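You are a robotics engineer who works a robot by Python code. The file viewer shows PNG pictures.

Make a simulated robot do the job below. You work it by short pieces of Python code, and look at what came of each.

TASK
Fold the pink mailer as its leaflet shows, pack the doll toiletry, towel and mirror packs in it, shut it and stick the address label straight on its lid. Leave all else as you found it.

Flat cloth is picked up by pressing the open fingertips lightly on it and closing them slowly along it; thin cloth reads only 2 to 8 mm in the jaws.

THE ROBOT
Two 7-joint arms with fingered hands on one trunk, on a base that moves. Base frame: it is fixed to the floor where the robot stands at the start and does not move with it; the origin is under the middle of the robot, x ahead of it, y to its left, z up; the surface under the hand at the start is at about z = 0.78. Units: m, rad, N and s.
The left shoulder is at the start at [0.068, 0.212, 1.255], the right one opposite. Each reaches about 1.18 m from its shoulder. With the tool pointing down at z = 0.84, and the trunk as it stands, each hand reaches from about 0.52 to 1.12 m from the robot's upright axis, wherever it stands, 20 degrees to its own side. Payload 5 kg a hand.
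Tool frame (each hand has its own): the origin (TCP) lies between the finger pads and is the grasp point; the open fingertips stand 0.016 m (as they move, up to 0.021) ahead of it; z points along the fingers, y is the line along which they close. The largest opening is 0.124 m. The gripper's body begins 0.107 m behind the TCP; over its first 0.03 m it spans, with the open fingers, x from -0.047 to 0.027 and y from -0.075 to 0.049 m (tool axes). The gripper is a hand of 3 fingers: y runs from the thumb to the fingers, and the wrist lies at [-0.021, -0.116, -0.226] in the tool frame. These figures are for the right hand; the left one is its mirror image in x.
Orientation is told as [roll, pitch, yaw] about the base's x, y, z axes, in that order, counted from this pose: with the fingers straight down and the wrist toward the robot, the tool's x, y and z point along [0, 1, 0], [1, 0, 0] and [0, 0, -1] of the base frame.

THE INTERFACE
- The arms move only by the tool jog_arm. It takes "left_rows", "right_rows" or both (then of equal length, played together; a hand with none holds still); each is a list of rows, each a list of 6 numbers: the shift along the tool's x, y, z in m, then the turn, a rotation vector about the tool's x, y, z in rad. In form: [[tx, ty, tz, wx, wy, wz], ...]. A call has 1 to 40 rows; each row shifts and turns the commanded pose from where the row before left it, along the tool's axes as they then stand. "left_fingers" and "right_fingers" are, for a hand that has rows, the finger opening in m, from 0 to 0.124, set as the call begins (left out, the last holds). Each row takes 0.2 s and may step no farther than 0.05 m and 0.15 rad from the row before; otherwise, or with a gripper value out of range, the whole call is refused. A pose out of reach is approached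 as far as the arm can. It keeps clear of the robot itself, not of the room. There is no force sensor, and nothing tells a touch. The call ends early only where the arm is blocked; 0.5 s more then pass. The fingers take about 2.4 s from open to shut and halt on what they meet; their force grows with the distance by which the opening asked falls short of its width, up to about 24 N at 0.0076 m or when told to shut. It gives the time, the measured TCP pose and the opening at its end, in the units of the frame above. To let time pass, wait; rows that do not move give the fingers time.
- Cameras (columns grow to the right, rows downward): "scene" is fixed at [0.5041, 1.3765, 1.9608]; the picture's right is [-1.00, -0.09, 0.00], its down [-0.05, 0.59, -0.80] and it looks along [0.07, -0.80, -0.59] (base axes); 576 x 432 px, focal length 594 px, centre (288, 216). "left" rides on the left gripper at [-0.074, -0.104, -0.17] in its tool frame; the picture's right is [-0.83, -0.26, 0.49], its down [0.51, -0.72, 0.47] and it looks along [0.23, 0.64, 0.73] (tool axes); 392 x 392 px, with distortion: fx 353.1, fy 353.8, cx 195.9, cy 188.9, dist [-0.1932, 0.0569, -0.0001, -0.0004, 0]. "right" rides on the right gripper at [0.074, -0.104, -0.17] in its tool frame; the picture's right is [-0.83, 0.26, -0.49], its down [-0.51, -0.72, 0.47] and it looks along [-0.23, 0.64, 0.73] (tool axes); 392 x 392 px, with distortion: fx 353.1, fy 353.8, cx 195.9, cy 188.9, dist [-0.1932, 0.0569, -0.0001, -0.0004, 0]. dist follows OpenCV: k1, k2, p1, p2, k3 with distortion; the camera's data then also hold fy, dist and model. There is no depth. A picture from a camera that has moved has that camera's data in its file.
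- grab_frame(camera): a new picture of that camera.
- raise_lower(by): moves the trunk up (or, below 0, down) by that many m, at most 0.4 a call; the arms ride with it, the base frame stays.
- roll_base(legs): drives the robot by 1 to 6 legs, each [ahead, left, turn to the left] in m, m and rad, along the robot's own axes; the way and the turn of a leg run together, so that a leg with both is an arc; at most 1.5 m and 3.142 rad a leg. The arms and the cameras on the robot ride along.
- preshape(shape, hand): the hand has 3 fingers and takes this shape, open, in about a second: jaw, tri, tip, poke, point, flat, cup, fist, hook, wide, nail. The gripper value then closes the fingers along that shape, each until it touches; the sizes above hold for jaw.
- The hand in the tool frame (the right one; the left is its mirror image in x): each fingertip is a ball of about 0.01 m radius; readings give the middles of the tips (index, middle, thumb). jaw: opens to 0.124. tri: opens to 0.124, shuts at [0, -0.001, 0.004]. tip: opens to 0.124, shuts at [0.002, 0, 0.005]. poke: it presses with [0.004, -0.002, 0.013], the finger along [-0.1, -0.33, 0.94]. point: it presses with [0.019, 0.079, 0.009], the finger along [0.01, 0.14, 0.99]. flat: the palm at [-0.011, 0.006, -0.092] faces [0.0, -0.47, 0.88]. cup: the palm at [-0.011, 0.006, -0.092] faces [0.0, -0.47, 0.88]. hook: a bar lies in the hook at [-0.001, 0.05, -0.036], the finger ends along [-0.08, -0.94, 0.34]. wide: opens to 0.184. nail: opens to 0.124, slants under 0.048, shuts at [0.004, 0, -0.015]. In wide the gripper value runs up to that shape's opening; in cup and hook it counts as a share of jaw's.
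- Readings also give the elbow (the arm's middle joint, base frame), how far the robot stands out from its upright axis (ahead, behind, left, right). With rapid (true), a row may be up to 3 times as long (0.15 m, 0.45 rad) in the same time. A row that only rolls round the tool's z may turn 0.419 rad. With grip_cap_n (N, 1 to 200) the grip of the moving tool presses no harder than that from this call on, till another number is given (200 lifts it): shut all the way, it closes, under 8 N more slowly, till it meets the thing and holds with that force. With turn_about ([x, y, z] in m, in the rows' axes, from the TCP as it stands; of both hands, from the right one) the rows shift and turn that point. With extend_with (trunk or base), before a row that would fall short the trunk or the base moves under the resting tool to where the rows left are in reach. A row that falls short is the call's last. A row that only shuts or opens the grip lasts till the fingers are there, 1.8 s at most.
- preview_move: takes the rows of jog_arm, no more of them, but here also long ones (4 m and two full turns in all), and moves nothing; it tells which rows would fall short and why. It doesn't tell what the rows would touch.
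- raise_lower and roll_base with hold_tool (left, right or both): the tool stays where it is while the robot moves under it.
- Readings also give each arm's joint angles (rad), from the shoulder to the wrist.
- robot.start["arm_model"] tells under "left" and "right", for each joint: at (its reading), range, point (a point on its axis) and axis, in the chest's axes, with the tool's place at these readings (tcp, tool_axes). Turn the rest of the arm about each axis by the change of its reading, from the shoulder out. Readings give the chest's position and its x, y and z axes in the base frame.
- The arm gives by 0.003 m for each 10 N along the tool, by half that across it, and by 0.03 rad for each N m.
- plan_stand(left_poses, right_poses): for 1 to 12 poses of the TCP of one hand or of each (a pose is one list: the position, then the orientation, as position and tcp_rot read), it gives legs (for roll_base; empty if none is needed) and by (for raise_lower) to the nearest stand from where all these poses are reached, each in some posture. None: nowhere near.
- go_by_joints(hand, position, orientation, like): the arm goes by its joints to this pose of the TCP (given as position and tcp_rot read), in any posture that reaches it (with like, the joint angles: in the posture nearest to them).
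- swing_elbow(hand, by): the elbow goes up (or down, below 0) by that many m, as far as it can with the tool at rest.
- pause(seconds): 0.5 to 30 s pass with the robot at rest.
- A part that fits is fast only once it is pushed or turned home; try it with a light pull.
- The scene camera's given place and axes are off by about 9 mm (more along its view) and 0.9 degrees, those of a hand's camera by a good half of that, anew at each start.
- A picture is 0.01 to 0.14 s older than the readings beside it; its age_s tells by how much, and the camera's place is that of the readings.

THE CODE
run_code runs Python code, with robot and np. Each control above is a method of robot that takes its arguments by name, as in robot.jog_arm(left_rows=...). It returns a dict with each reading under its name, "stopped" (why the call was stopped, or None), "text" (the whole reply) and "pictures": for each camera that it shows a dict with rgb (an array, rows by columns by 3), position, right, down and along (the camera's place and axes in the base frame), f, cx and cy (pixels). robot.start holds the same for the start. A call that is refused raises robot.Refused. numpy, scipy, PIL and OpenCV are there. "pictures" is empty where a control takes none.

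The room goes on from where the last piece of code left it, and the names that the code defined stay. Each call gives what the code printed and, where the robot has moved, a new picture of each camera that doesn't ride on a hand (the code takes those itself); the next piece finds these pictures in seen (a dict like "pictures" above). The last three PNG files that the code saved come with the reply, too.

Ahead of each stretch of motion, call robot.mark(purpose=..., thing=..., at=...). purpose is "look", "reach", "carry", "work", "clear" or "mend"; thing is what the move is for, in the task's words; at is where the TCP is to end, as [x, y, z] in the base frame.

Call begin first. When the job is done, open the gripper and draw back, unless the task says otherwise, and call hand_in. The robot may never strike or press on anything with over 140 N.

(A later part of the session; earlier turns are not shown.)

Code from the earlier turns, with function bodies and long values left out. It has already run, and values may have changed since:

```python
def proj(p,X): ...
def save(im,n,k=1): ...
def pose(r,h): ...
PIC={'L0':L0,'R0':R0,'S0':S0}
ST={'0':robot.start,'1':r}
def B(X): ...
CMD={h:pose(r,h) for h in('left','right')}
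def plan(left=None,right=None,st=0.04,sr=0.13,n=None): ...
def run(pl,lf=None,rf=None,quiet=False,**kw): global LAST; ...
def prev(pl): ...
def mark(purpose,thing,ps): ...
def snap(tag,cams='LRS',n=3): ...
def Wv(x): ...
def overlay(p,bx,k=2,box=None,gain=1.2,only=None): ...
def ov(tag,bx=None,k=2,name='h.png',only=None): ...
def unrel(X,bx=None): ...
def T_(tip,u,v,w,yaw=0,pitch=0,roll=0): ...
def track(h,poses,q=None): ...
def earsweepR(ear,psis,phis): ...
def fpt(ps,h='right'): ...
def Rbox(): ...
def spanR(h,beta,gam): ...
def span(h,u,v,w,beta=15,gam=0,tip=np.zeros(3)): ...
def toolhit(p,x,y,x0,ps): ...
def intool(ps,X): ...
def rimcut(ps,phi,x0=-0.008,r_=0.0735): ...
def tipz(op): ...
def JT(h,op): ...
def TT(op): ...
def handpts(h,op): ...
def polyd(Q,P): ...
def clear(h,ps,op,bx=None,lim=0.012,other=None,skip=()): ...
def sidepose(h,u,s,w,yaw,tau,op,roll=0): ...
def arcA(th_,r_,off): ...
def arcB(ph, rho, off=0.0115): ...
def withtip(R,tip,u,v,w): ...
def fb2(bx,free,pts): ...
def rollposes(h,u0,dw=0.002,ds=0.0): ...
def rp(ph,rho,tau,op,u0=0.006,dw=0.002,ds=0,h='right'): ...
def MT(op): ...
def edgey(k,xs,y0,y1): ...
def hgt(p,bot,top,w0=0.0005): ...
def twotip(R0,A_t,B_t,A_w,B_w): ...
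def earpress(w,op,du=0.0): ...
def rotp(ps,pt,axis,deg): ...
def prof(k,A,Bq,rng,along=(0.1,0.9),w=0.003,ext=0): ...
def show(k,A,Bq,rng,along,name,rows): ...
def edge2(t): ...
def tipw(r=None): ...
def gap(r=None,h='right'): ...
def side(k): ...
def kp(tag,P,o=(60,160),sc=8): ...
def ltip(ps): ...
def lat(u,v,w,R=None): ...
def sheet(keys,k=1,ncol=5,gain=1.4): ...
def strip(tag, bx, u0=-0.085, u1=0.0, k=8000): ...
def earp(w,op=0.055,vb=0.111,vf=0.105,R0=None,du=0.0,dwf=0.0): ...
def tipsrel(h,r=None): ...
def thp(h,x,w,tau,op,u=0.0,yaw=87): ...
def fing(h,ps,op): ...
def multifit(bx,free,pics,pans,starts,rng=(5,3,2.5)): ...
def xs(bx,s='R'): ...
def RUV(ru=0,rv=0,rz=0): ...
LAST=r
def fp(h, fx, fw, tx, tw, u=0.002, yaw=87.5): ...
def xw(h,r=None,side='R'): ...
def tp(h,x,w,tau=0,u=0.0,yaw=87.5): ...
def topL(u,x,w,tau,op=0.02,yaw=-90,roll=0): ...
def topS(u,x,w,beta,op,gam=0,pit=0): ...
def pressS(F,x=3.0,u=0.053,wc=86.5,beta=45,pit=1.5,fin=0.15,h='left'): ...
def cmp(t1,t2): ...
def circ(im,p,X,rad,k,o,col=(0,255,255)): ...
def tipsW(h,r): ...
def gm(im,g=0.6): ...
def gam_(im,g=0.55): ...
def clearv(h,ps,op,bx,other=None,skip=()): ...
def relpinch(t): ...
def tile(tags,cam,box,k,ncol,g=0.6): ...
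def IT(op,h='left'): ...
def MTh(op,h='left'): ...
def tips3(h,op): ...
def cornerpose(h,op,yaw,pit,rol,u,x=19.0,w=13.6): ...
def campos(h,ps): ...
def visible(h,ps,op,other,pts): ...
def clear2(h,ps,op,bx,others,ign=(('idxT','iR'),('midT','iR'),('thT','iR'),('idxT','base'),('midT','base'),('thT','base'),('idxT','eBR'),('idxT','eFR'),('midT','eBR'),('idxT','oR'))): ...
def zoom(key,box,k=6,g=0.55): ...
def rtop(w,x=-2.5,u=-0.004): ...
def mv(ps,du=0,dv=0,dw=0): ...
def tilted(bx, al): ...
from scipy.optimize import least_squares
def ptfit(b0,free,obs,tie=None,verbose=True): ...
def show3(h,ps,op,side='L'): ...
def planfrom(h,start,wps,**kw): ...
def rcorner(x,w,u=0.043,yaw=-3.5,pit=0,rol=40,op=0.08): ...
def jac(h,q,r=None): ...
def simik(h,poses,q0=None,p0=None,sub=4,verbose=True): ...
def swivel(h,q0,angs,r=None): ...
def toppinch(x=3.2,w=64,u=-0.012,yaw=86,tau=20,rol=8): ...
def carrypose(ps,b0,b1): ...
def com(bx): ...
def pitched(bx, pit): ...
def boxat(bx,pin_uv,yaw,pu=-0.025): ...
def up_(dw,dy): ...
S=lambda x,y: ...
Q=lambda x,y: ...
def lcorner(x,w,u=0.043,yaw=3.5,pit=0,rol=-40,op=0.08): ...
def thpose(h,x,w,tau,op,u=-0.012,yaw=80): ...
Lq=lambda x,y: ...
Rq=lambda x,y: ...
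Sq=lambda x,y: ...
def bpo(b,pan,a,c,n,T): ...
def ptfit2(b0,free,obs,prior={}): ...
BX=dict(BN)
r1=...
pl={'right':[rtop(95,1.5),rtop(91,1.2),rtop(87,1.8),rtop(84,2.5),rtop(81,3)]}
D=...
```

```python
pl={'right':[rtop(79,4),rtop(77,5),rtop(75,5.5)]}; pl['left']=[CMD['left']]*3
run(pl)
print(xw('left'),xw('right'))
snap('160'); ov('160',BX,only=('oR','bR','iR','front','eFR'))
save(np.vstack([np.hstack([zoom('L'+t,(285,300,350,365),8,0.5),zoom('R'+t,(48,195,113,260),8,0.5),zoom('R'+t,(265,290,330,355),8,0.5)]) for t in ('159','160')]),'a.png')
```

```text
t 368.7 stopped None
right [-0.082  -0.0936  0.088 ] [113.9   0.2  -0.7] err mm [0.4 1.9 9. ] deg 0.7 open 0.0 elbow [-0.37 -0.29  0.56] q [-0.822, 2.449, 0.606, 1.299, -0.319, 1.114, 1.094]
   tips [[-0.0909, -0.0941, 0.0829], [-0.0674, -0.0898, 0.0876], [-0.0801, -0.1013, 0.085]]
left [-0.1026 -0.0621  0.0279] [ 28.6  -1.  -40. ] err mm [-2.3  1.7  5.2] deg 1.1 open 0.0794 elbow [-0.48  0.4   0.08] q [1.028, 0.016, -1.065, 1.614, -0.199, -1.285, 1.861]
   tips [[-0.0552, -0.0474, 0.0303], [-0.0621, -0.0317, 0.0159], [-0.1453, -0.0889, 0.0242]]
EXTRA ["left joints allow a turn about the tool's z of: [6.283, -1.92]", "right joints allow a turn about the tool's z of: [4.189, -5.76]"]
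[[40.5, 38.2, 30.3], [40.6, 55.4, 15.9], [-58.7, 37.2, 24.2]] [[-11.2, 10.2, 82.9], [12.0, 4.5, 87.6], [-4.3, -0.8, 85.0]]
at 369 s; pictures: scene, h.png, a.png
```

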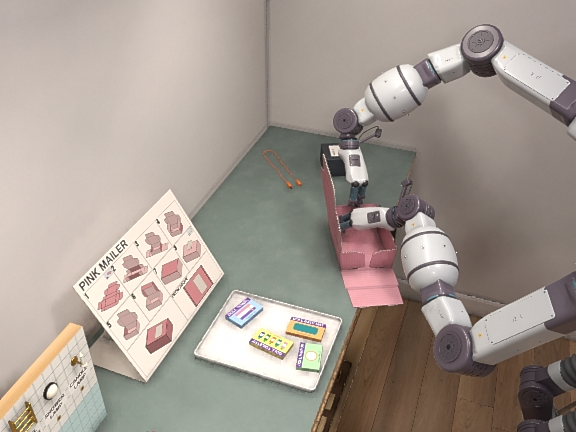

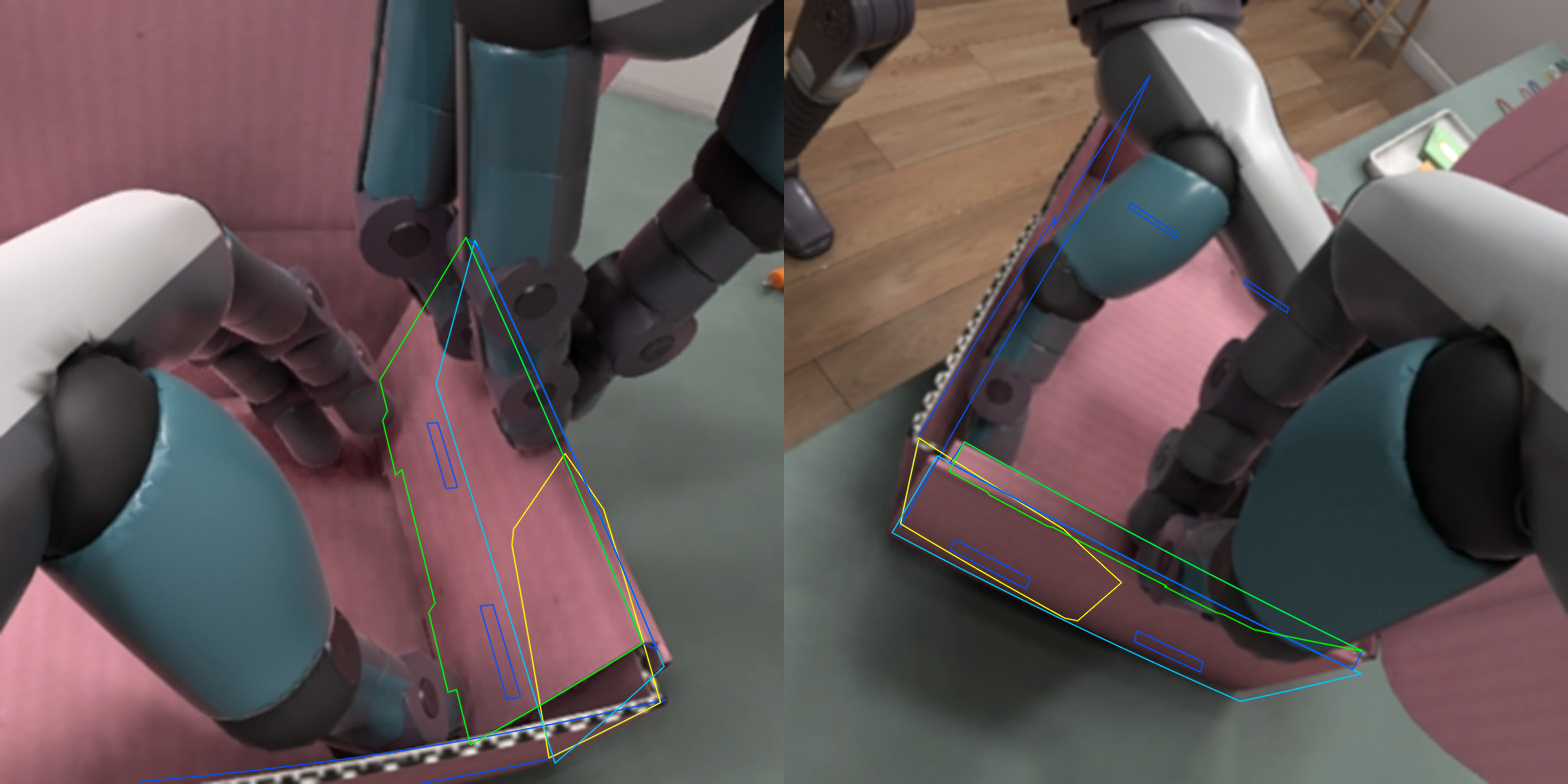

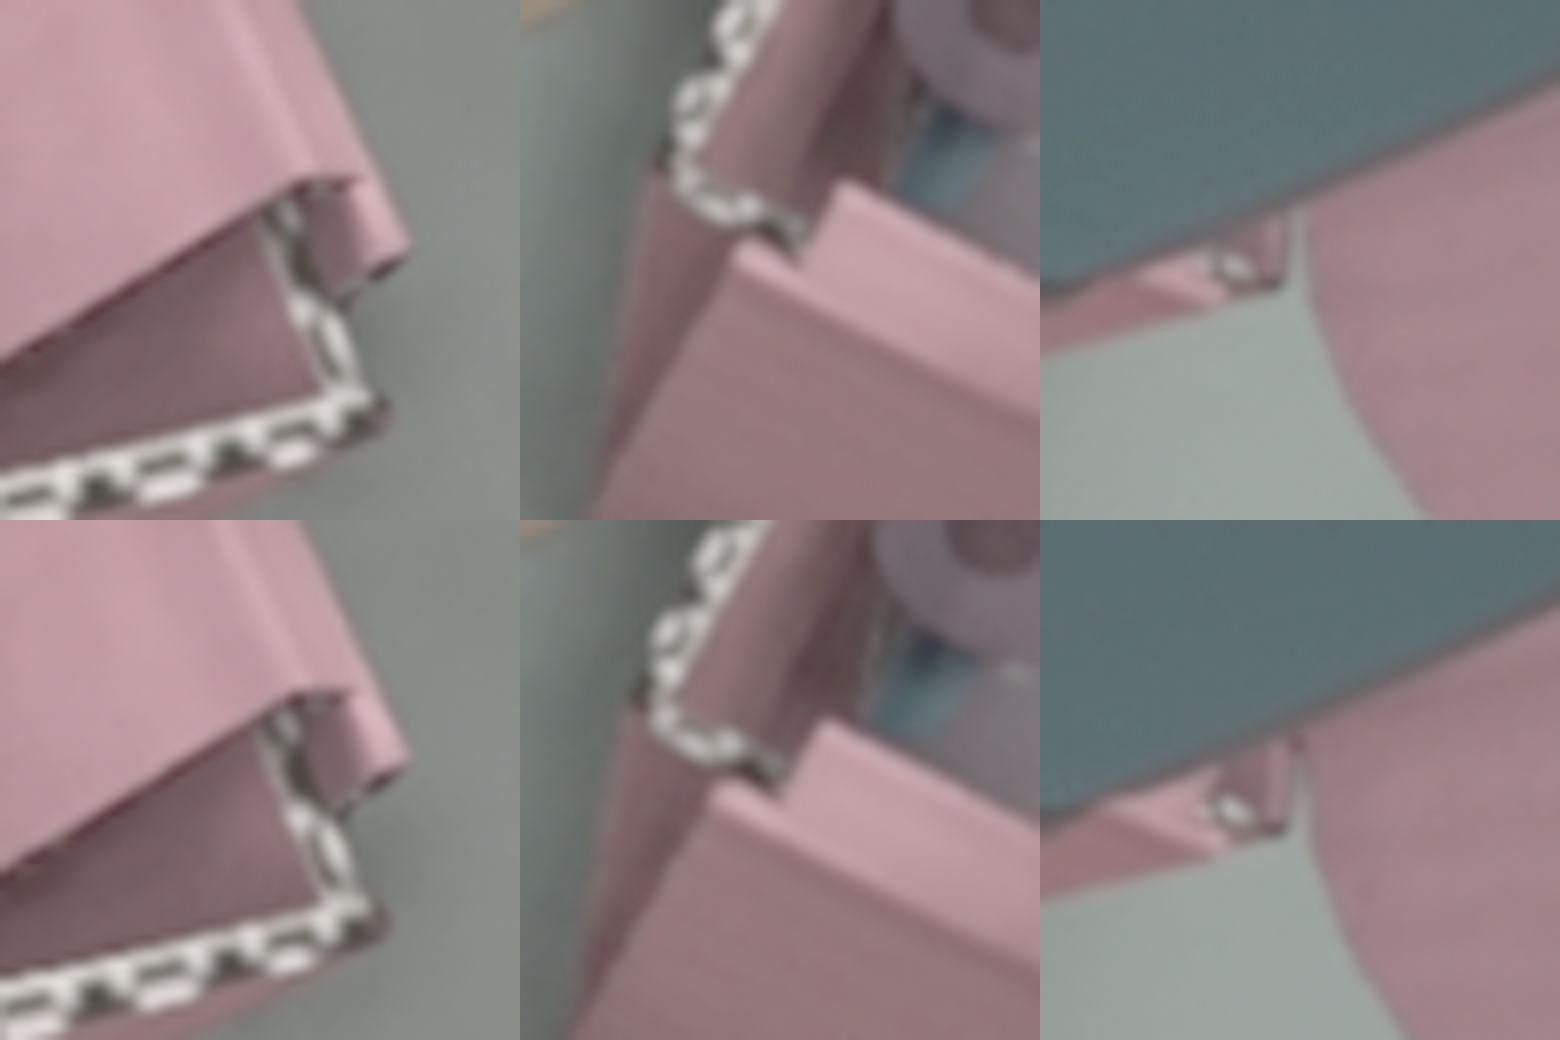

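```python
for t in range(62,136):
    t=str(t)
    if t in ST:
        r=ST[t]; pr,Rr=pose(r,'right'); pl_,Rl=pose(r,'left'); X=B(pr+np.array(r['right_fingertips'])@Rr.T)
        print(t,r['t'],'Rop %.4f gap %.4f'%(r['right_opening'],gap(r)),r['right_shape'],'w',(X[:,2]*1000).round(0),np.round(np.degrees(r['right_tcp_rot']),0),'| Lop %.3f'%r['left_opening'],B(pl_).round(3),np.round(np.degrees(r['left_tcp_rot']),0))
```

```text
p 0.168 [-0.175  0.102  0.033] [-75.  -0. -24.]
69 203.7 Rop 0.0569 gap 0.0571 wide w [66. 66. 42.] [ -0. -19.  74.] | Lop 0.167 [-0.175  0.101  0.033] [-75.  -0. -24.]
70 204.6 Rop 0.0466 gap 0.0419 wide w [46. 47. 39.] [-0. -9. 74.] | Lop 0.167 [-0.175  0.102  0.033] [-75.  -0. -24.]
71 205.8 Rop 0.0330 gap 0.0217 wide w [44. 43. 39.] [ 0. -6. 74.] | Lop 0.166 [-0.174  0.102  0.031] [-75.  -0. -24.]
72 208.6 Rop 0.0171 gap 0.0068 wide w [38. 38. 39.] [-0. -1. 76.] | Lop 0.163 [-0.175  0.102  0.033] [-75.  -0. -25.]
73 209.5 Rop 0.0181 gap 0.0036 wide w [37. 37. 37.] [-0. -1. 75.] | Lop 0.163 [-0.175  0.102  0.033] [-75.  -0. -24.]
74 209.5 Rop 0.0181 gap 0.0036 wide w [37. 37. 37.] [-0. -1. 75.] | Lop 0.163 [-0.175  0.102  0.033] [-75.  -0. -24.]
75 211.3 Rop 0.0183 gap 0.0142 wide w [18. 18. 18.] [ 0. -1. 75.] | Lop 0.162 [-0.172  0.102  0.033] [-75.   0. -24.]
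76 212.3 Rop 0.0149 gap 0.0093 wide w [19. 19. 20.] [-0. -1. 75.] | Lop 0.157 [-0.172  0.103  0.033] [-75.  -0. -24.]
77 212.3 Rop 0.0149 gap 0.0093 wide w [19. 19. 20.] [-0. -1. 75.] | Lop 0.157 [-0.172  0.103  0.033] [-75.  -0. -24.]
78 218.0 Rop 0.0103 gap 0.0043 wide w [19. 18. 19.] [ 0. -1. 75.] | Lop 0.095 [-0.177 -0.113  0.114] [-40.  -0. -15.]
79 219.1 Rop 0.0099 gap 0.0043 wide w [19. 18. 19.] [-0. -1. 75.] | Lop 0.096 [-0.179 -0.11   0.099] [-40.  -1. -15.]
80 220.3 Rop 0.0103 gap 0.0038 wide w [19. 19. 20.] [-0. -1. 75.] | Lop 0.096 [-0.179 -0.108  0.097] [-40.  -2. -15.]
81 222.4 Rop 0.0229 gap 0.0163 wide w [19. 21. 19.] [-0. -1. 75.] | Lop 0.096 [-0.18  -0.11   0.098] [-40.  -2. -16.]
82 224.7 Rop 0.0209 gap 0.0163 wide w [18. 19. 18.] [-0. -1. 75.] | Lop 0.096 [-0.197  0.114  0.113] [-41.   0. -16.]
83 226.0 Rop 0.0222 gap 0.0163 wide w [18. 19. 18.] [-0. -1. 75.] | Lop 0.063 [-0.188  0.114  0.101] [-41.  -8. -15.]
84 228.0 Rop 0.0231 gap 0.0165 wide w [19. 20. 21.] [-0. -1. 75.] | Lop 0.044 [-0.186  0.113  0.084] [-40. -10. -17.]
85 229.9 Rop 0.0141 gap 0.0061 wide w [18. 18. 20.] [-0. -1. 77.] | Lop 0.050 [-0.184  0.113  0.09 ] [-41. -10. -17.]
86 234.0 Rop 0.0123 gap 0.0042 wide w [17. 17. 19.] [-0. -1. 77.] | Lop 0.102 [-0.184 -0.115  0.113] [-40.  -0. -13.]
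87 235.3 Rop 0.0110 gap 0.0042 wide w [17. 17. 19.] [-0. -1. 77.] | Lop 0.101 [-0.185 -0.11   0.096] [-40.  -2. -13.]
88 236.5 Rop 0.0107 gap 0.0042 wide w [18. 17. 19.] [-0. -1. 77.] | Lop 0.102 [-0.185 -0.111  0.096] [-40.  -1. -14.]
89 238.2 Rop 0.0080 gap 0.0027 wide w [15. 16. 18.] [-0. -1. 77.] | Lop 0.102 [-0.184 -0.112  0.1  ] [-40.  -2. -14.]
90 239.4 Rop 0.0078 gap 0.0013 wide w [16. 16. 18.] [-0. -1. 77.] | Lop 0.101 [-0.183 -0.107  0.094] [-41.  -1. -13.]
91 241.1 Rop 0.0135 gap 0.0061 wide w [15. 16. 18.] [-0. -1. 77.] | Lop 0.102 [-0.184 -0.111  0.101] [-40.  -1. -14.]
92 241.1 Rop 0.0135 gap 0.0061 wide w [15. 16. 18.] [-0. -1. 77.] | Lop 0.102 [-0.184 -0.111  0.101] [-40.  -1. -14.]
93 242.7 Rop 0.0120 gap 0.0056 wide w [17. 16. 18.] [-0. -1. 77.] | Lop 0.101 [-0.184 -0.106  0.095] [-40.  -1. -13.]
94 243.8 Rop 0.0096 gap 0.0036 wide w [17. 17. 19.] [-0. -1. 77.] | Lop 0.102 [-0.185 -0.108  0.098] [-40.  -2. -14.]
95 245.1 Rop 0.0249 gap 0.0235 wide w [17. 16. 17.] [-0. -1. 77.] | Lop 0.101 [-0.183 -0.11   0.104] [-40.  -1. -14.]
96 247.5 Rop 0.0389 gap 0.0382 wide w [16. 16. 16.] [-0. -1. 77.] | Lop 0.101 [-0.184 -0.111  0.11 ] [-40.  -0. -13.]
97 248.4 Rop 0.0375 gap 0.0322 wide w [16. 17. 17.] [-0. -1. 77.] | Lop 0.101 [-0.184 -0.111  0.11 ] [-40.  -0. -13.]
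98 249.0 Rop 0.0373 gap 0.0304 wide w [16. 17. 17.] [-0. -1. 77.] | Lop 0.101 [-0.184 -0.111  0.11 ] [-40.  -0. -13.]
99 249.0 Rop 0.0373 gap 0.0304 wide w [16. 17. 17.] [-0. -1. 77.] | Lop 0.101 [-0.184 -0.111  0.11 ] [-40.  -0. -13.]
100 255.3 Rop 0.0345 gap 0.0283 wide w [15. 15. 15.] [-0. -1. 77.] | Lop 0.101 [-0.184 -0.111  0.11 ] [-40.  -0. -13.]
101 257.8 Rop 0.0383 gap 0.0360 wide w [13. 15. 15.] [-0. -1. 77.] | Lop 0.101 [-0.181 -0.127  0.105] [-40.  -0. -13.]
102 259.6 Rop 0.0380 gap 0.0377 wide w [17. 16. 16.] [-0. -1. 77.] | Lop 0.102 [-0.18  -0.131  0.1  ] [-40.  -1. -13.]
103 262.2 Rop 0.0387 gap 0.0349 wide w [27. 27. 28.] [-0. -1. 77.] | Lop 0.101 [-0.183 -0.123  0.115] [-40.   1. -13.]
104 264.1 Rop 0.0418 gap 0.0389 wide w [17. 17. 17.] [-0. -1. 77.] | Lop 0.054 [-0.2    0.088  0.114] [-40.  -9. -11.]
105 265.6 Rop 0.0414 gap 0.0389 wide w [17. 16. 16.] [-0. -1. 77.] | Lop 0.055 [-0.192  0.095  0.089] [-40.  -9. -12.]
106 268.4 Rop 0.0860 gap 0.0842 wide w [94. 94. 58.] [ -0. -21.  79.] | Lop 0.055 [-0.191  0.098  0.085] [-40.  -9. -12.]
107 270.3 Rop 0.0480 gap 0.0482 wide w [61. 61. 42.] [ -0. -18.  76.] | Lop 0.055 [-0.19   0.096  0.081] [-40.  -9. -13.]
108 273.2 Rop 0.1190 gap 0.1176 jaw w [74. 72. 32.] [ -0. -18.  76.] | Lop 0.056 [-0.182  0.045  0.027] [-29.  -0. -15.]
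109 275.6 Rop 0.0444 gap 0.0450 jaw w [109. 109.  62.] [ -0. -45.  77.] | Lop 0.056 [-0.182  0.045  0.027] [-29.  -0. -15.]
110 278.7 Rop 0.0483 gap 0.0505 jaw w [78. 83. 63.] [ -1. -14.  77.] | Lop 0.056 [-0.186  0.045  0.027] [-29.  -0. -15.]
111 281.0 Rop 0.0456 gap 0.0451 jaw w [94. 95. 55.] [ -0. -38.  77.] | Lop 0.054 [-0.185  0.046  0.026] [-29.   0. -14.]
112 281.0 Rop 0.0456 gap 0.0451 jaw w [94. 95. 55.] [ -0. -38.  77.] | Lop 0.054 [-0.185  0.046  0.026] [-29.   0. -14.]
113 283.0 Rop 0.0344 gap 0.0271 jaw w [51. 53. 45.] [ -0. -11.  77.] | Lop 0.055 [-0.183  0.047  0.027] [-29.   0. -14.]
114 285.5 Rop 0.0216 gap 0.0140 jaw w [35. 34. 36.] [-0. -0. 76.] | Lop 0.055 [-0.182  0.046  0.028] [-29.  -0. -15.]
115 287.7 Rop 0.0185 gap 0.0119 jaw w [34. 34. 36.] [-0.  0. 76.] | Lop 0.111 [-0.183 -0.112  0.115] [-45.   1. -11.]
116 289.4 Rop 0.0176 gap 0.0097 jaw w [34. 33. 35.] [-0.  0. 76.] | Lop 0.112 [-0.185 -0.112  0.101] [-45.   2. -11.]
117 291.1 Rop 0.0168 gap 0.0088 jaw w [33. 34. 36.] [-0.  0. 76.] | Lop 0.111 [-0.185 -0.113  0.099] [-46.   3. -12.]
118 293.2 Rop 0.0129 gap 0.0025 jaw w [31. 33. 34.] [-0. -0. 76.] | Lop 0.111 [-0.183 -0.113  0.101] [-46.   2. -12.]
119 295.5 Rop 0.0102 gap 0.0035 jaw w [33. 32. 33.] [-0.  0. 76.] | Lop 0.112 [-0.186 -0.103  0.106] [-45.   1. -11.]
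120 297.7 Rop 0.0088 gap 0.0038 jaw w [32. 33. 34.] [-0.  0. 77.] | Lop 0.111 [-0.182 -0.106  0.102] [-47.   3. -10.]
121 300.0 Rop 0.0160 gap 0.0122 jaw w [33. 33. 35.] [ 0.  0. 77.] | Lop 0.112 [-0.182 -0.104  0.103] [-45.   2. -11.]
122 302.0 Rop 0.0149 gap 0.0121 jaw w [32. 33. 34.] [ 0.  0. 76.] | Lop 0.112 [-0.182 -0.106  0.113] [-45.   1. -10.]
123 302.0 Rop 0.0149 gap 0.0121 jaw w [32. 33. 34.] [ 0.  0. 76.] | Lop 0.112 [-0.182 -0.106  0.113] [-45.   1. -10.]
124 304.2 Rop 0.0086 gap 0.0015 jaw w [32. 32. 34.] [ 0. -0. 75.] | Lop 0.081 [-0.1   -0.04   0.115] [-40.   0. -10.]
125 305.8 Rop 0.0083 gap 0.0015 jaw w [33. 33. 35.] [ 0. -0. 75.] | Lop 0.081 [-0.1   -0.075  0.026] [-40.  -1.  -1.]
126 309.2 Rop 0.0233 gap 0.0217 jaw w [96. 97. 98.] [-0. -0. 85.] | Lop 0.080 [-0.099 -0.076  0.027] [-40.  -1.  -1.]
127 310.7 Rop 0.0002 gap -0.0102 jaw w [87. 89. 89.] [-0. -0. 85.] | Lop 0.080 [-0.1   -0.076  0.027] [-40.  -1.  -1.]
128 312.5 Rop 0.0002 gap -0.0083 jaw w [87. 89. 89.] [-0. -0. 85.] | Lop 0.074 [-0.1   -0.08   0.029] [-40.  -0.  -1.]
129 313.8 Rop 0.0002 gap -0.0105 jaw w [86. 87. 87.] [-0. -0. 85.] | Lop 0.081 [-0.1   -0.081  0.03 ] [-40.  -0.  -1.]
130 315.2 Rop 0.0002 gap -0.0104 jaw w [85. 88. 87.] [-0. -0. 85.] | Lop 0.078 [-0.1  -0.08  0.03] [-40.  -0.  -1.]
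131 316.9 Rop 0.0002 gap -0.0097 jaw w [ 99. 100. 100.] [-0. -0. 85.] | Lop 0.081 [-0.1   -0.073  0.028] [-40.  -1.  -0.]
132 319.1 Rop 0.0002 gap -0.0118 jaw w [85. 88. 88.] [-0. -0. 85.] | Lop 0.080 [-0.242  0.126  0.125] [-18. -21. -23.]
133 319.1 Rop 0.0002 gap -0.0118 jaw w [85. 88. 88.] [-0. -0. 85.] | Lop 0.080 [-0.242  0.126  0.125] [-18. -21. -23.]
134 322.6 Rop 0.0002 gap -0.0112 jaw w [87. 87. 86.] [-0. -0. 85.] | Lop 0.184 [-0.255  0.215 -0.061] [  0. -40. -52.]
135 332.1 Rop 0.0639 gap 0.0624 jaw w [30. 17. 14.] [38. -9. -4.] | Lop 0.184 [-0.241  0.211 -0.061] [  1. -40. -52.]
at 369 s; pictures: none, as the robot has not moved
```

```python
Rw=[rtop(92,5.5),rtop(98,6),tp('right',7.5,98,0,-0.008,89),tp('right',8,90,0,-0.011,88),tp('right',8,72,0,-0.012,88),tp('right',9,55,0,-0.012,88),tp('right',10.5,40,0,-0.012,88)]
for p in Rw: print(show3('right',p,0.029,'R'),clear('right',p,0.029,other=(CMD['left'],0.08)))
SP=span('left',0.0,0.087,0.036,15)
L1=[lcorner(50,19,0.043,4),lcorner(80,45,0.042,4),T_(np.zeros(3),-0.012,0.05,0.112,2,0,-48),T_(np.zeros(3),-0.012,0.13,0.118,0,0,-58),T_(np.zeros(3),-0.008,0.195,0.10,0,0,-68)]
L2=[span('left',-0.004,0.205,0.075,17),span('left',0,0.185,0.048,15),span('left',0,0.14,0.038,15),SP]
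for p in planfrom('left',CMD['left'],L1): print('1',(unrel(B(p[0]))*1000).round(),clear('left',p,0.08,other=(Rw[-1],0.029)))
for p in planfrom('left',L1[-1],L2): print('2',(unrel(B(p[0]))*1000).round(),clear('left',p,0.184))
print(simik('left',planfrom('left',CMD['left'],L1+L2)))
```

```text
[[-13.0, 30.0, 92.0], [12.0, 30.0, 92.0], [-4.0, -20.0, 93.0]] 
[[-13.0, 30.0, 98.0], [12.0, 30.0, 98.0], [-4.0, -19.0, 99.0]] 
[[-17.0, 32.0, 98.0], [8.0, 32.0, 98.0], [-8.0, -17.0, 99.0]] 
[[-19.0, 33.0, 90.0], [6.0, 32.0, 90.0], [-12.0, -17.0, 91.0]] thT-oR:12 thT-bR:12
[[-20.0, 33.0, 72.0], [5.0, 32.0, 72.0], [-13.0, -17.0, 73.0]] thT-eFR:3 thT-oR:6 thT-bR:6 midT-iR:11 idx-OTHERth:23
[[-20.0, 34.0, 55.0], [5.0, 33.0, 55.0], [-13.0, -16.0, 56.0]] thT-eFR:1 thT-oR:5 midT-iR:7 thT-bR:10 idx-OTHERth:19
[[-20.0, 35.0, 40.0], [5.0, 34.0, 40.0], [-13.0, -14.0, 41.0]] thT-eFR:-0 thT-oR:3 midT-iR:4 th-bR:11 idx-OTHERth:16
1 [ -8. -45.  46.] thT-front:11 idxT-OTHERmid:22
1 [ -9. -15.  69.] 
1 [-10.  16.  90.] 
1 [-12.  48. 110.] 
1 [-12.  85. 115.] 
1 [-12. 122. 117.] 
1 [-10. 159. 110.] 
1 [ -8. 195. 100.] 
2 [ -3. 202.  71.] 
2 [ -0. 182.  47.] 
2 [  0. 151.  40.] 
2 [ -0. 119.  37.] 
2 [-0. 87. 36.] th-eFL:-2 th-front:-2 idx-eBL:5 idx-back:5
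0 [ 28.   0. -40.] [ 1.02  0.07 -1.04  1.72 -0.15 -1.34  1.83] dq 0.11 elbow [-0.49  0.43  0.08] wrist [-0.29  0.05  0.21]
1 [ 28.   0. -42.] [ 1.    0.13 -1.02  1.83 -0.13 -1.36  1.82] dq 0.11 elbow [-0.5   0.46  0.08] wrist [-0.31  0.08  0.23]
2 [ 27.   0. -45.] [ 0.98  0.2  -0.99  1.94 -0.1  -1.34  1.82] dq 0.11 elbow [-0.51  0.49  0.08] wrist [-0.33  0.12  0.24]
3 [ 26.   0. -48.] [ 0.95  0.27 -0.96  2.04 -0.08 -1.31  1.83] dq 0.1 elbow [-0.52  0.52  0.07] wrist [-0.34  0.16  0.25]
4 [ 25.   0. -53.] [ 0.88  0.36 -0.92  2.12 -0.07 -1.2   1.87] dq 0.11 elbow [-0.55  0.57  0.07] wrist [-0.36  0.21  0.24]
5 [ 24.   0. -58.] [ 0.81  0.46 -0.88  2.18 -0.06 -1.08  1.91] dq 0.13 elbow [-0.59  0.61  0.07] wrist [-0.38  0.25  0.22]
6 [ 24.   0. -63.] [ 0.71  0.55 -0.83  2.21 -0.1  -0.91  1.98] dq 0.17 elbow [-0.64  0.65  0.07] wrist [-0.4   0.3   0.19]
7 [ 24.   0. -69.] [ 0.59  0.6  -0.76  2.2  -0.16 -0.71  2.07] dq 0.2 elbow [-0.68  0.67  0.08] wrist [-0.41  0.34  0.16]
8 [ 24.   0. -74.] [ 0.51  0.55 -0.71  2.1  -0.25 -0.53  2.13] dq 0.18 elbow [-0.71  0.65  0.06] wrist [-0.41  0.34  0.11]
9 [ 24.   0. -75.] [ 0.53  0.48 -0.72  2.02 -0.29 -0.49  2.12] dq 0.08 elbow [-0.71  0.62  0.04] wrist [-0.39  0.31  0.08]
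10 [ 24.   0. -75.] [ 0.56  0.4  -0.75  1.96 -0.32 -0.51  2.11] dq 0.07 elbow [-0.69  0.59  0.03] wrist [-0.38  0.28  0.08]
11 [ 24.   0. -75.] [ 0.6   0.33 -0.77  1.9  -0.34 -0.52  2.1 ] dq 0.07 elbow [-0.67  0.55  0.02] wrist [-0.36  0.24  0.08]
[array([ 1.0212,  0.0689, -1.0405,  1.7242, -0.1485, -1.3394,  1.8276]), array([ 1.0045,  0.1278, -1.0188,  1.8337, -0.1251, -1.3609,  1.8174]), array([ 0.9761,  0.1978, -0.9914,  1.9416, -0.1033, -1.3409,  1.8221]), array([ 0.9472,  0.2676, -0.9599,  2.0405, -0.0777, -1.3128,  1.8298]), array([ 0.8818,  0.3645, -0.923 ,  2.1201, -0.0684, -1.203 ,  1.8654]), array([ 0.8118,  0.4619, -0.8798,  2.1838, -0.061 , -1.0769,  1.9083]), array([ 0.7103,  0.547 , -0.8253,  2.2088, -0.0981, -0.9051,  1.9815]), array([ 0.5941,  0.6036, -0.7553,  2.1985, -0.161 , -0.71  ,  2.0682]), array([ 0.5139,  0.5547, -0.7074,  2.1005, -0.2533, -0.5289,  2.1273]), array([ 0.5267,  0.4766, -0.7202,  2.021 , -0.2941, -0.4933,  2.1244]), array([ 0.5631,  0.4019, -0.7472,  1.9601, -0.3164, -0.5053,  2.1096]), array([ 0.6003,  0.3288, -0.7702,  1.9004, -0.3361, -0.5199,  2.0972])]
at 369 s; pictures: none, as the robot has not moved
```

```python
mark('mend','pink mailer right wall',Rw[-1])
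pl={'right':[rtop(88,5.5),rtop(96,6),tp('right',7,98,0,-0.007,89),tp('right',7.5,96,0,-0.01,88),tp('right',8,86,0,-0.012,88),tp('right',8,70,0,-0.012,88),tp('right',9,54,0,-0.012,88),tp('right',10.5,41,0,-0.012,88)]}
pl['left']=[CMD['left']]*8
prev(pl); run(pl,rf=0.029)
print(xw('right'))
snap('161'); ov('161',BX,only=('oR','bR','iR','front','eFR'))
```

```text
every row is in reach
left fingertips at the last pose, as now bent (base frame): [[0.464, -0.175, 0.804], [0.461, -0.158, 0.79], [0.366, -0.191, 0.799]]
right fingertips at the last pose, as now bent (base frame): [[0.406, -0.206, 0.82], [0.43, -0.208, 0.824], [0.415, -0.216, 0.822]]
t 370.9 stopped None
right [-0.0925 -0.092   0.0437] [112.2   0.2  -0.3] err mm [-0.7  2.2 -1.3] deg 0.4 open 0.0296 elbow [-0.37 -0.28  0.54] q [-0.873, 2.45, 0.592, 1.311, -0.304, 1.04, 1.079]
   tips [[-0.1099, -0.073, 0.0382], [-0.0865, -0.0634, 0.0387], [-0.083, -0.1159, 0.0404]]
left [-0.1019 -0.0623  0.0279] [ 28.7  -1.  -39.9] err mm [-1.5  1.4  5.2] deg 1.2 open 0.0794 elbow [-0.49  0.4   0.08] q [1.028, 0.016, -1.065, 1.618, -0.199, -1.288, 1.861]
   tips [[-0.0545, -0.0475, 0.0303], [-0.0626, -0.0315, 0.016], [-0.1445, -0.0892, 0.0242]]
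EXTRA ["left joints allow a turn about the tool's z of: [6.283, -1.92]", "right joints allow a turn about the tool's z of: [2.269, -3.665]"]
[[-19.9, 37.3, 38.2], [5.4, 36.4, 38.7], [-12.9, -12.9, 40.4]]
at 371 s; pictures: scene, h.png
```

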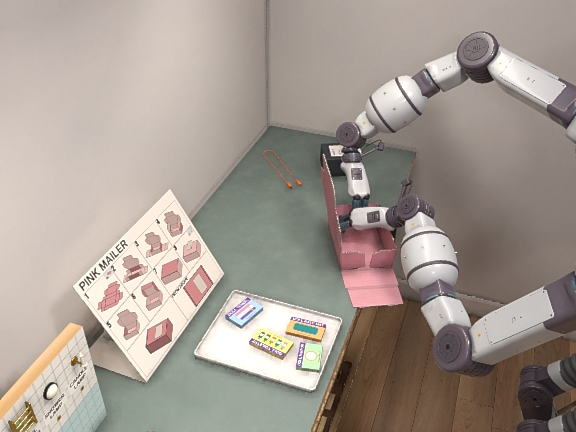

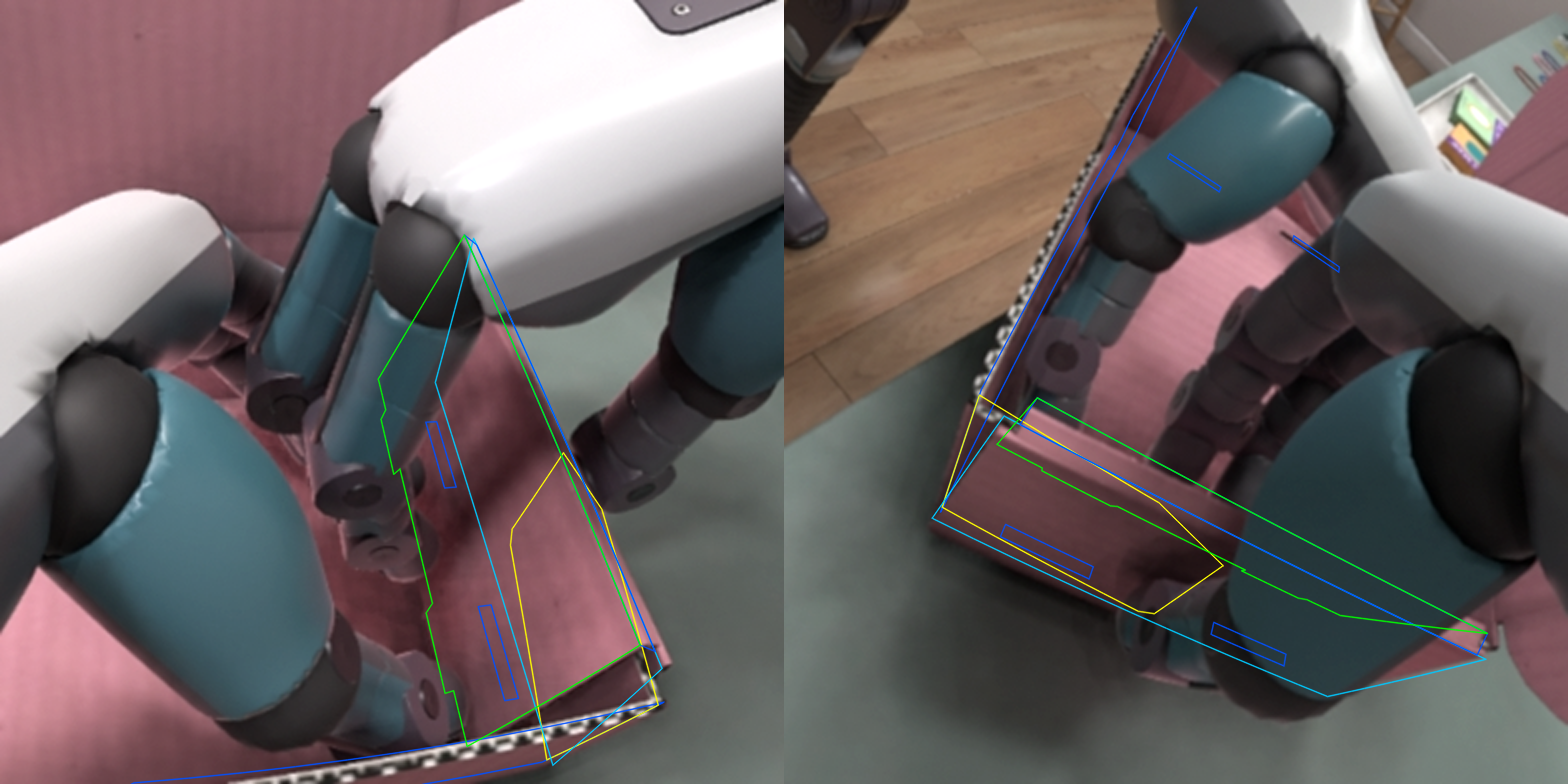

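```python
SP=span('left',-0.003,0.091,0.036,15)
mark('mend','pink mailer front and back walls',SP)
L1=[lcorner(37,17,0.043,4),lcorner(52,24,0.043,4),lcorner(80,47,0.042,4),T_(np.zeros(3),-0.012,0.05,0.112,2,0,-48),T_(np.zeros(3),-0.012,0.13,0.118,0,0,-58),T_(np.zeros(3),-0.010,0.18,0.105,0,0,-66)]
pl={'left':L1[:2]+planfrom('left',L1[1],L1[2:])}; pl['right']=[CMD['right']]*len(pl['left'])
prev(pl); run(pl,quiet=True)
L2=[span('left',-0.006,0.205,0.08,19),span('left',-0.003,0.19,0.05,15),span('left',-0.003,0.145,0.038,15)]
pl=plan(left=L2,st=0.02); pl['right']=[CMD['right']]*len(pl['left'])
prev(pl); run(pl,lf=0.184)
print(xw('right'))
snap('162'); ov('162',BX)
```

```text
every row is in reach
left fingertips at the last pose, as now bent (base frame): [[0.417, 0.073, 0.891], [0.416, 0.083, 0.87], [0.319, 0.061, 0.883]]
right fingertips at the last pose, as now bent (base frame): [[0.403, -0.185, 0.82], [0.428, -0.182, 0.82], [0.418, -0.234, 0.822]]
every row is in reach
left fingertips at the last pose, as now bent (base frame): [[0.43, 0.041, 0.825], [0.429, 0.047, 0.802], [0.331, 0.028, 0.816]]
right fingertips at the last pose, as now bent (base frame): [[0.403, -0.185, 0.82], [0.428, -0.182, 0.82], [0.418, -0.234, 0.821]]
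t 375.7 stopped None
left [-0.1895  0.1376  0.038 ] [ 24.6  -0.1 -74.9] err mm [-3.4 -0.5 -0. ] deg 0.4 open 0.1751 elbow [-0.7   0.6   0.04] q [0.531, 0.435, -0.738, 1.984, -0.346, -0.494, 2.143]
   tips [[-0.1051, 0.1909, 0.0509], [-0.107, 0.1965, 0.0273], [-0.2869, 0.1106, 0.0425]]
right [-0.0938 -0.0911  0.0432] [112.3   0.2  -0.3] err mm [-2.1  3.1 -1.8] deg 0.4 open 0.0272 elbow [-0.37 -0.29  0.54] q [-0.888, 2.438, 0.616, 1.312, -0.33, 1.042, 1.094]
   tips [[-0.1097, -0.0743, 0.0395], [-0.0878, -0.0653, 0.0394], [-0.0853, -0.1121, 0.0401]]
EXTRA ["left joints allow a turn about the tool's z of: [5.236, -2.443]", "right joints allow a turn about the tool's z of: [4.014, -5.76]"]
[[-20.2, 36.0, 39.5], [3.4, 35.3, 39.4], [-13.5, -8.5, 40.1]]
at 376 s; pictures: scene, h.png
```

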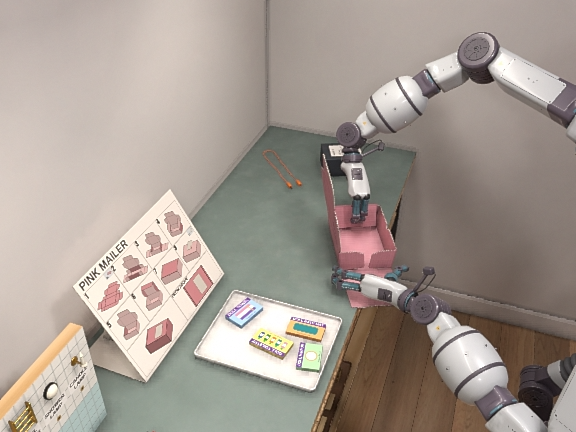

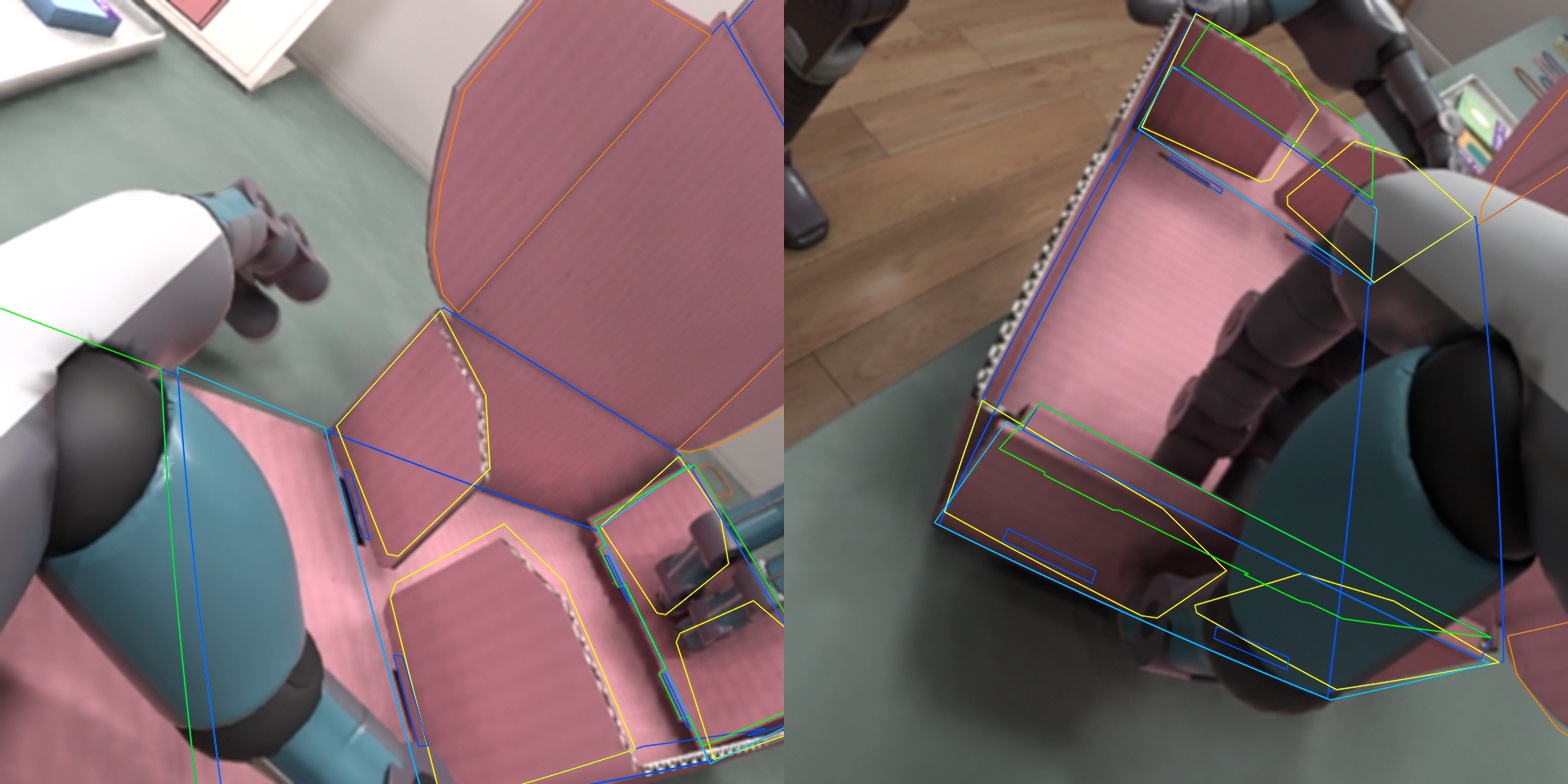

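```python
snap('162',n=6)
save(np.hstack([zoom('L162',(280,215,392,392),6,0.5),overlay(PIC['L162'],BX,6,box=(280,215,392,392),only=('iR','eBR','eFR','base'))]),'a.png')
b=ptfit(BX,['u','v','yaw','back','front'],[('L162',2,'base',0.076,0.116,326,432),('L162',2,'back',0.1485,0.113,439,312),('L162',2,'front',-0.1495,0.113,644,770),('R162',2,'front',-0.1495,0.113,1186-784,12),('R162',2,'front',-0.1495,-0.113,980-784,398),('L162',2,'back',0.1485,-0.105,678,452),('R162',2,'oR',-0.0775,-0.116,934-784,523)])
```

```text
{'u': np.float64(-0.1259), 'v': np.float64(0.0072), 'yaw': np.float64(25.1778), 'back': np.float64(83.6292), 'front': np.float64(82.2599)} [[-1.3, 1.8], [1.9, 0.2], [4.2, -2.6], [1.2, -4.2], [-0.4, -1.3], [-1.8, -0.3], [0.5, 0.8]]
at 376 s; pictures: a.png
```

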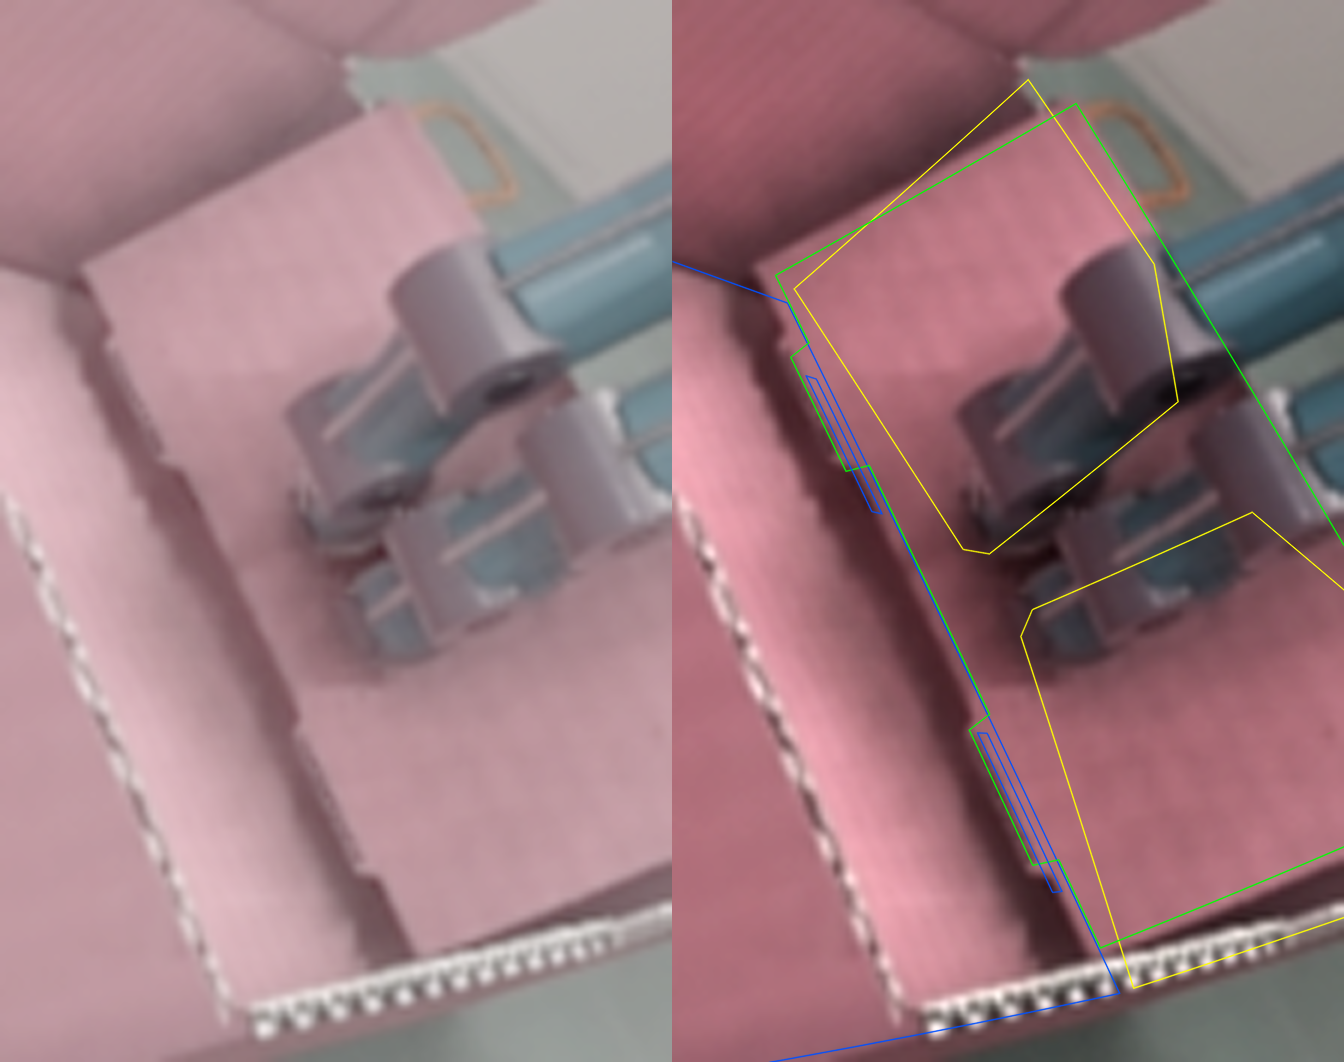

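```python
BX=dict(b); SP=span('left',-0.0005,0.090,0.037,15)
mark('work','pink mailer front and back walls',SP)
pl={'left':[span('left',0,0.125,0.037,15),span('left',0,0.105,0.037,15),SP]}; pl['right']=[CMD['right']]*3
prev(pl); run(pl,quiet=True)
pl={'left':[SP]*3,'right':[CMD['right']]*3}
run(pl,lf=0.157)
print(xw('left',side='L'),xw('right'))
snap('163'); ov('163',BX)
save(np.hstack([overlay(PIC['S163'],dict(BX,back=bk,front=90),5,box=(305,140,405,320)) for bk in (86,90)]),'a.png')
```

```text
every row is in reach
left fingertips at the last pose, as now bent (base frame): [[0.485, 0.021, 0.831], [0.484, 0.027, 0.806], [0.286, -0.015, 0.821]]
right fingertips at the last pose, as now bent (base frame): [[0.404, -0.187, 0.821], [0.427, -0.184, 0.821], [0.418, -0.232, 0.821]]
t 378.4 stopped None
left [-0.1679  0.0875  0.0357] [ 25.5  -0.1 -74.9] err mm [-3.3 -0.9 -1.3] deg 0.3 open 0.166 elbow [-0.68  0.55  0.02] q [0.571, 0.319, -0.764, 1.908, -0.389, -0.529, 2.122]
   tips [[-0.0895, 0.1322, 0.0469], [-0.0923, 0.136, 0.0233], [-0.2558, 0.0563, 0.0377]]
right [-0.0938 -0.0916  0.0436] [112.3   0.2  -0.3] err mm [-2.1  2.6 -1.4] deg 0.4 open 0.0251 elbow [-0.37 -0.29  0.54] q [-0.887, 2.438, 0.616, 1.312, -0.33, 1.042, 1.094]
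   tips [[-0.1097, -0.0731, 0.0386], [-0.0889, -0.0655, 0.0385], [-0.0833, -0.1166, 0.0396]]
EXTRA ["left joints allow a turn about the tool's z of: [5.236, -2.618]", "right joints allow a turn about the tool's z of: [4.014, -5.76]"]
[[86.1, 18.3, 46.9], [85.2, 13.7, 23.3], [-96.7, 16.3, 37.7]] [[-19.5, 36.5, 38.6], [2.6, 34.5, 38.5], [-14.1, -14.1, 39.6]]
at 378 s; pictures: scene, h.png, a.png
```

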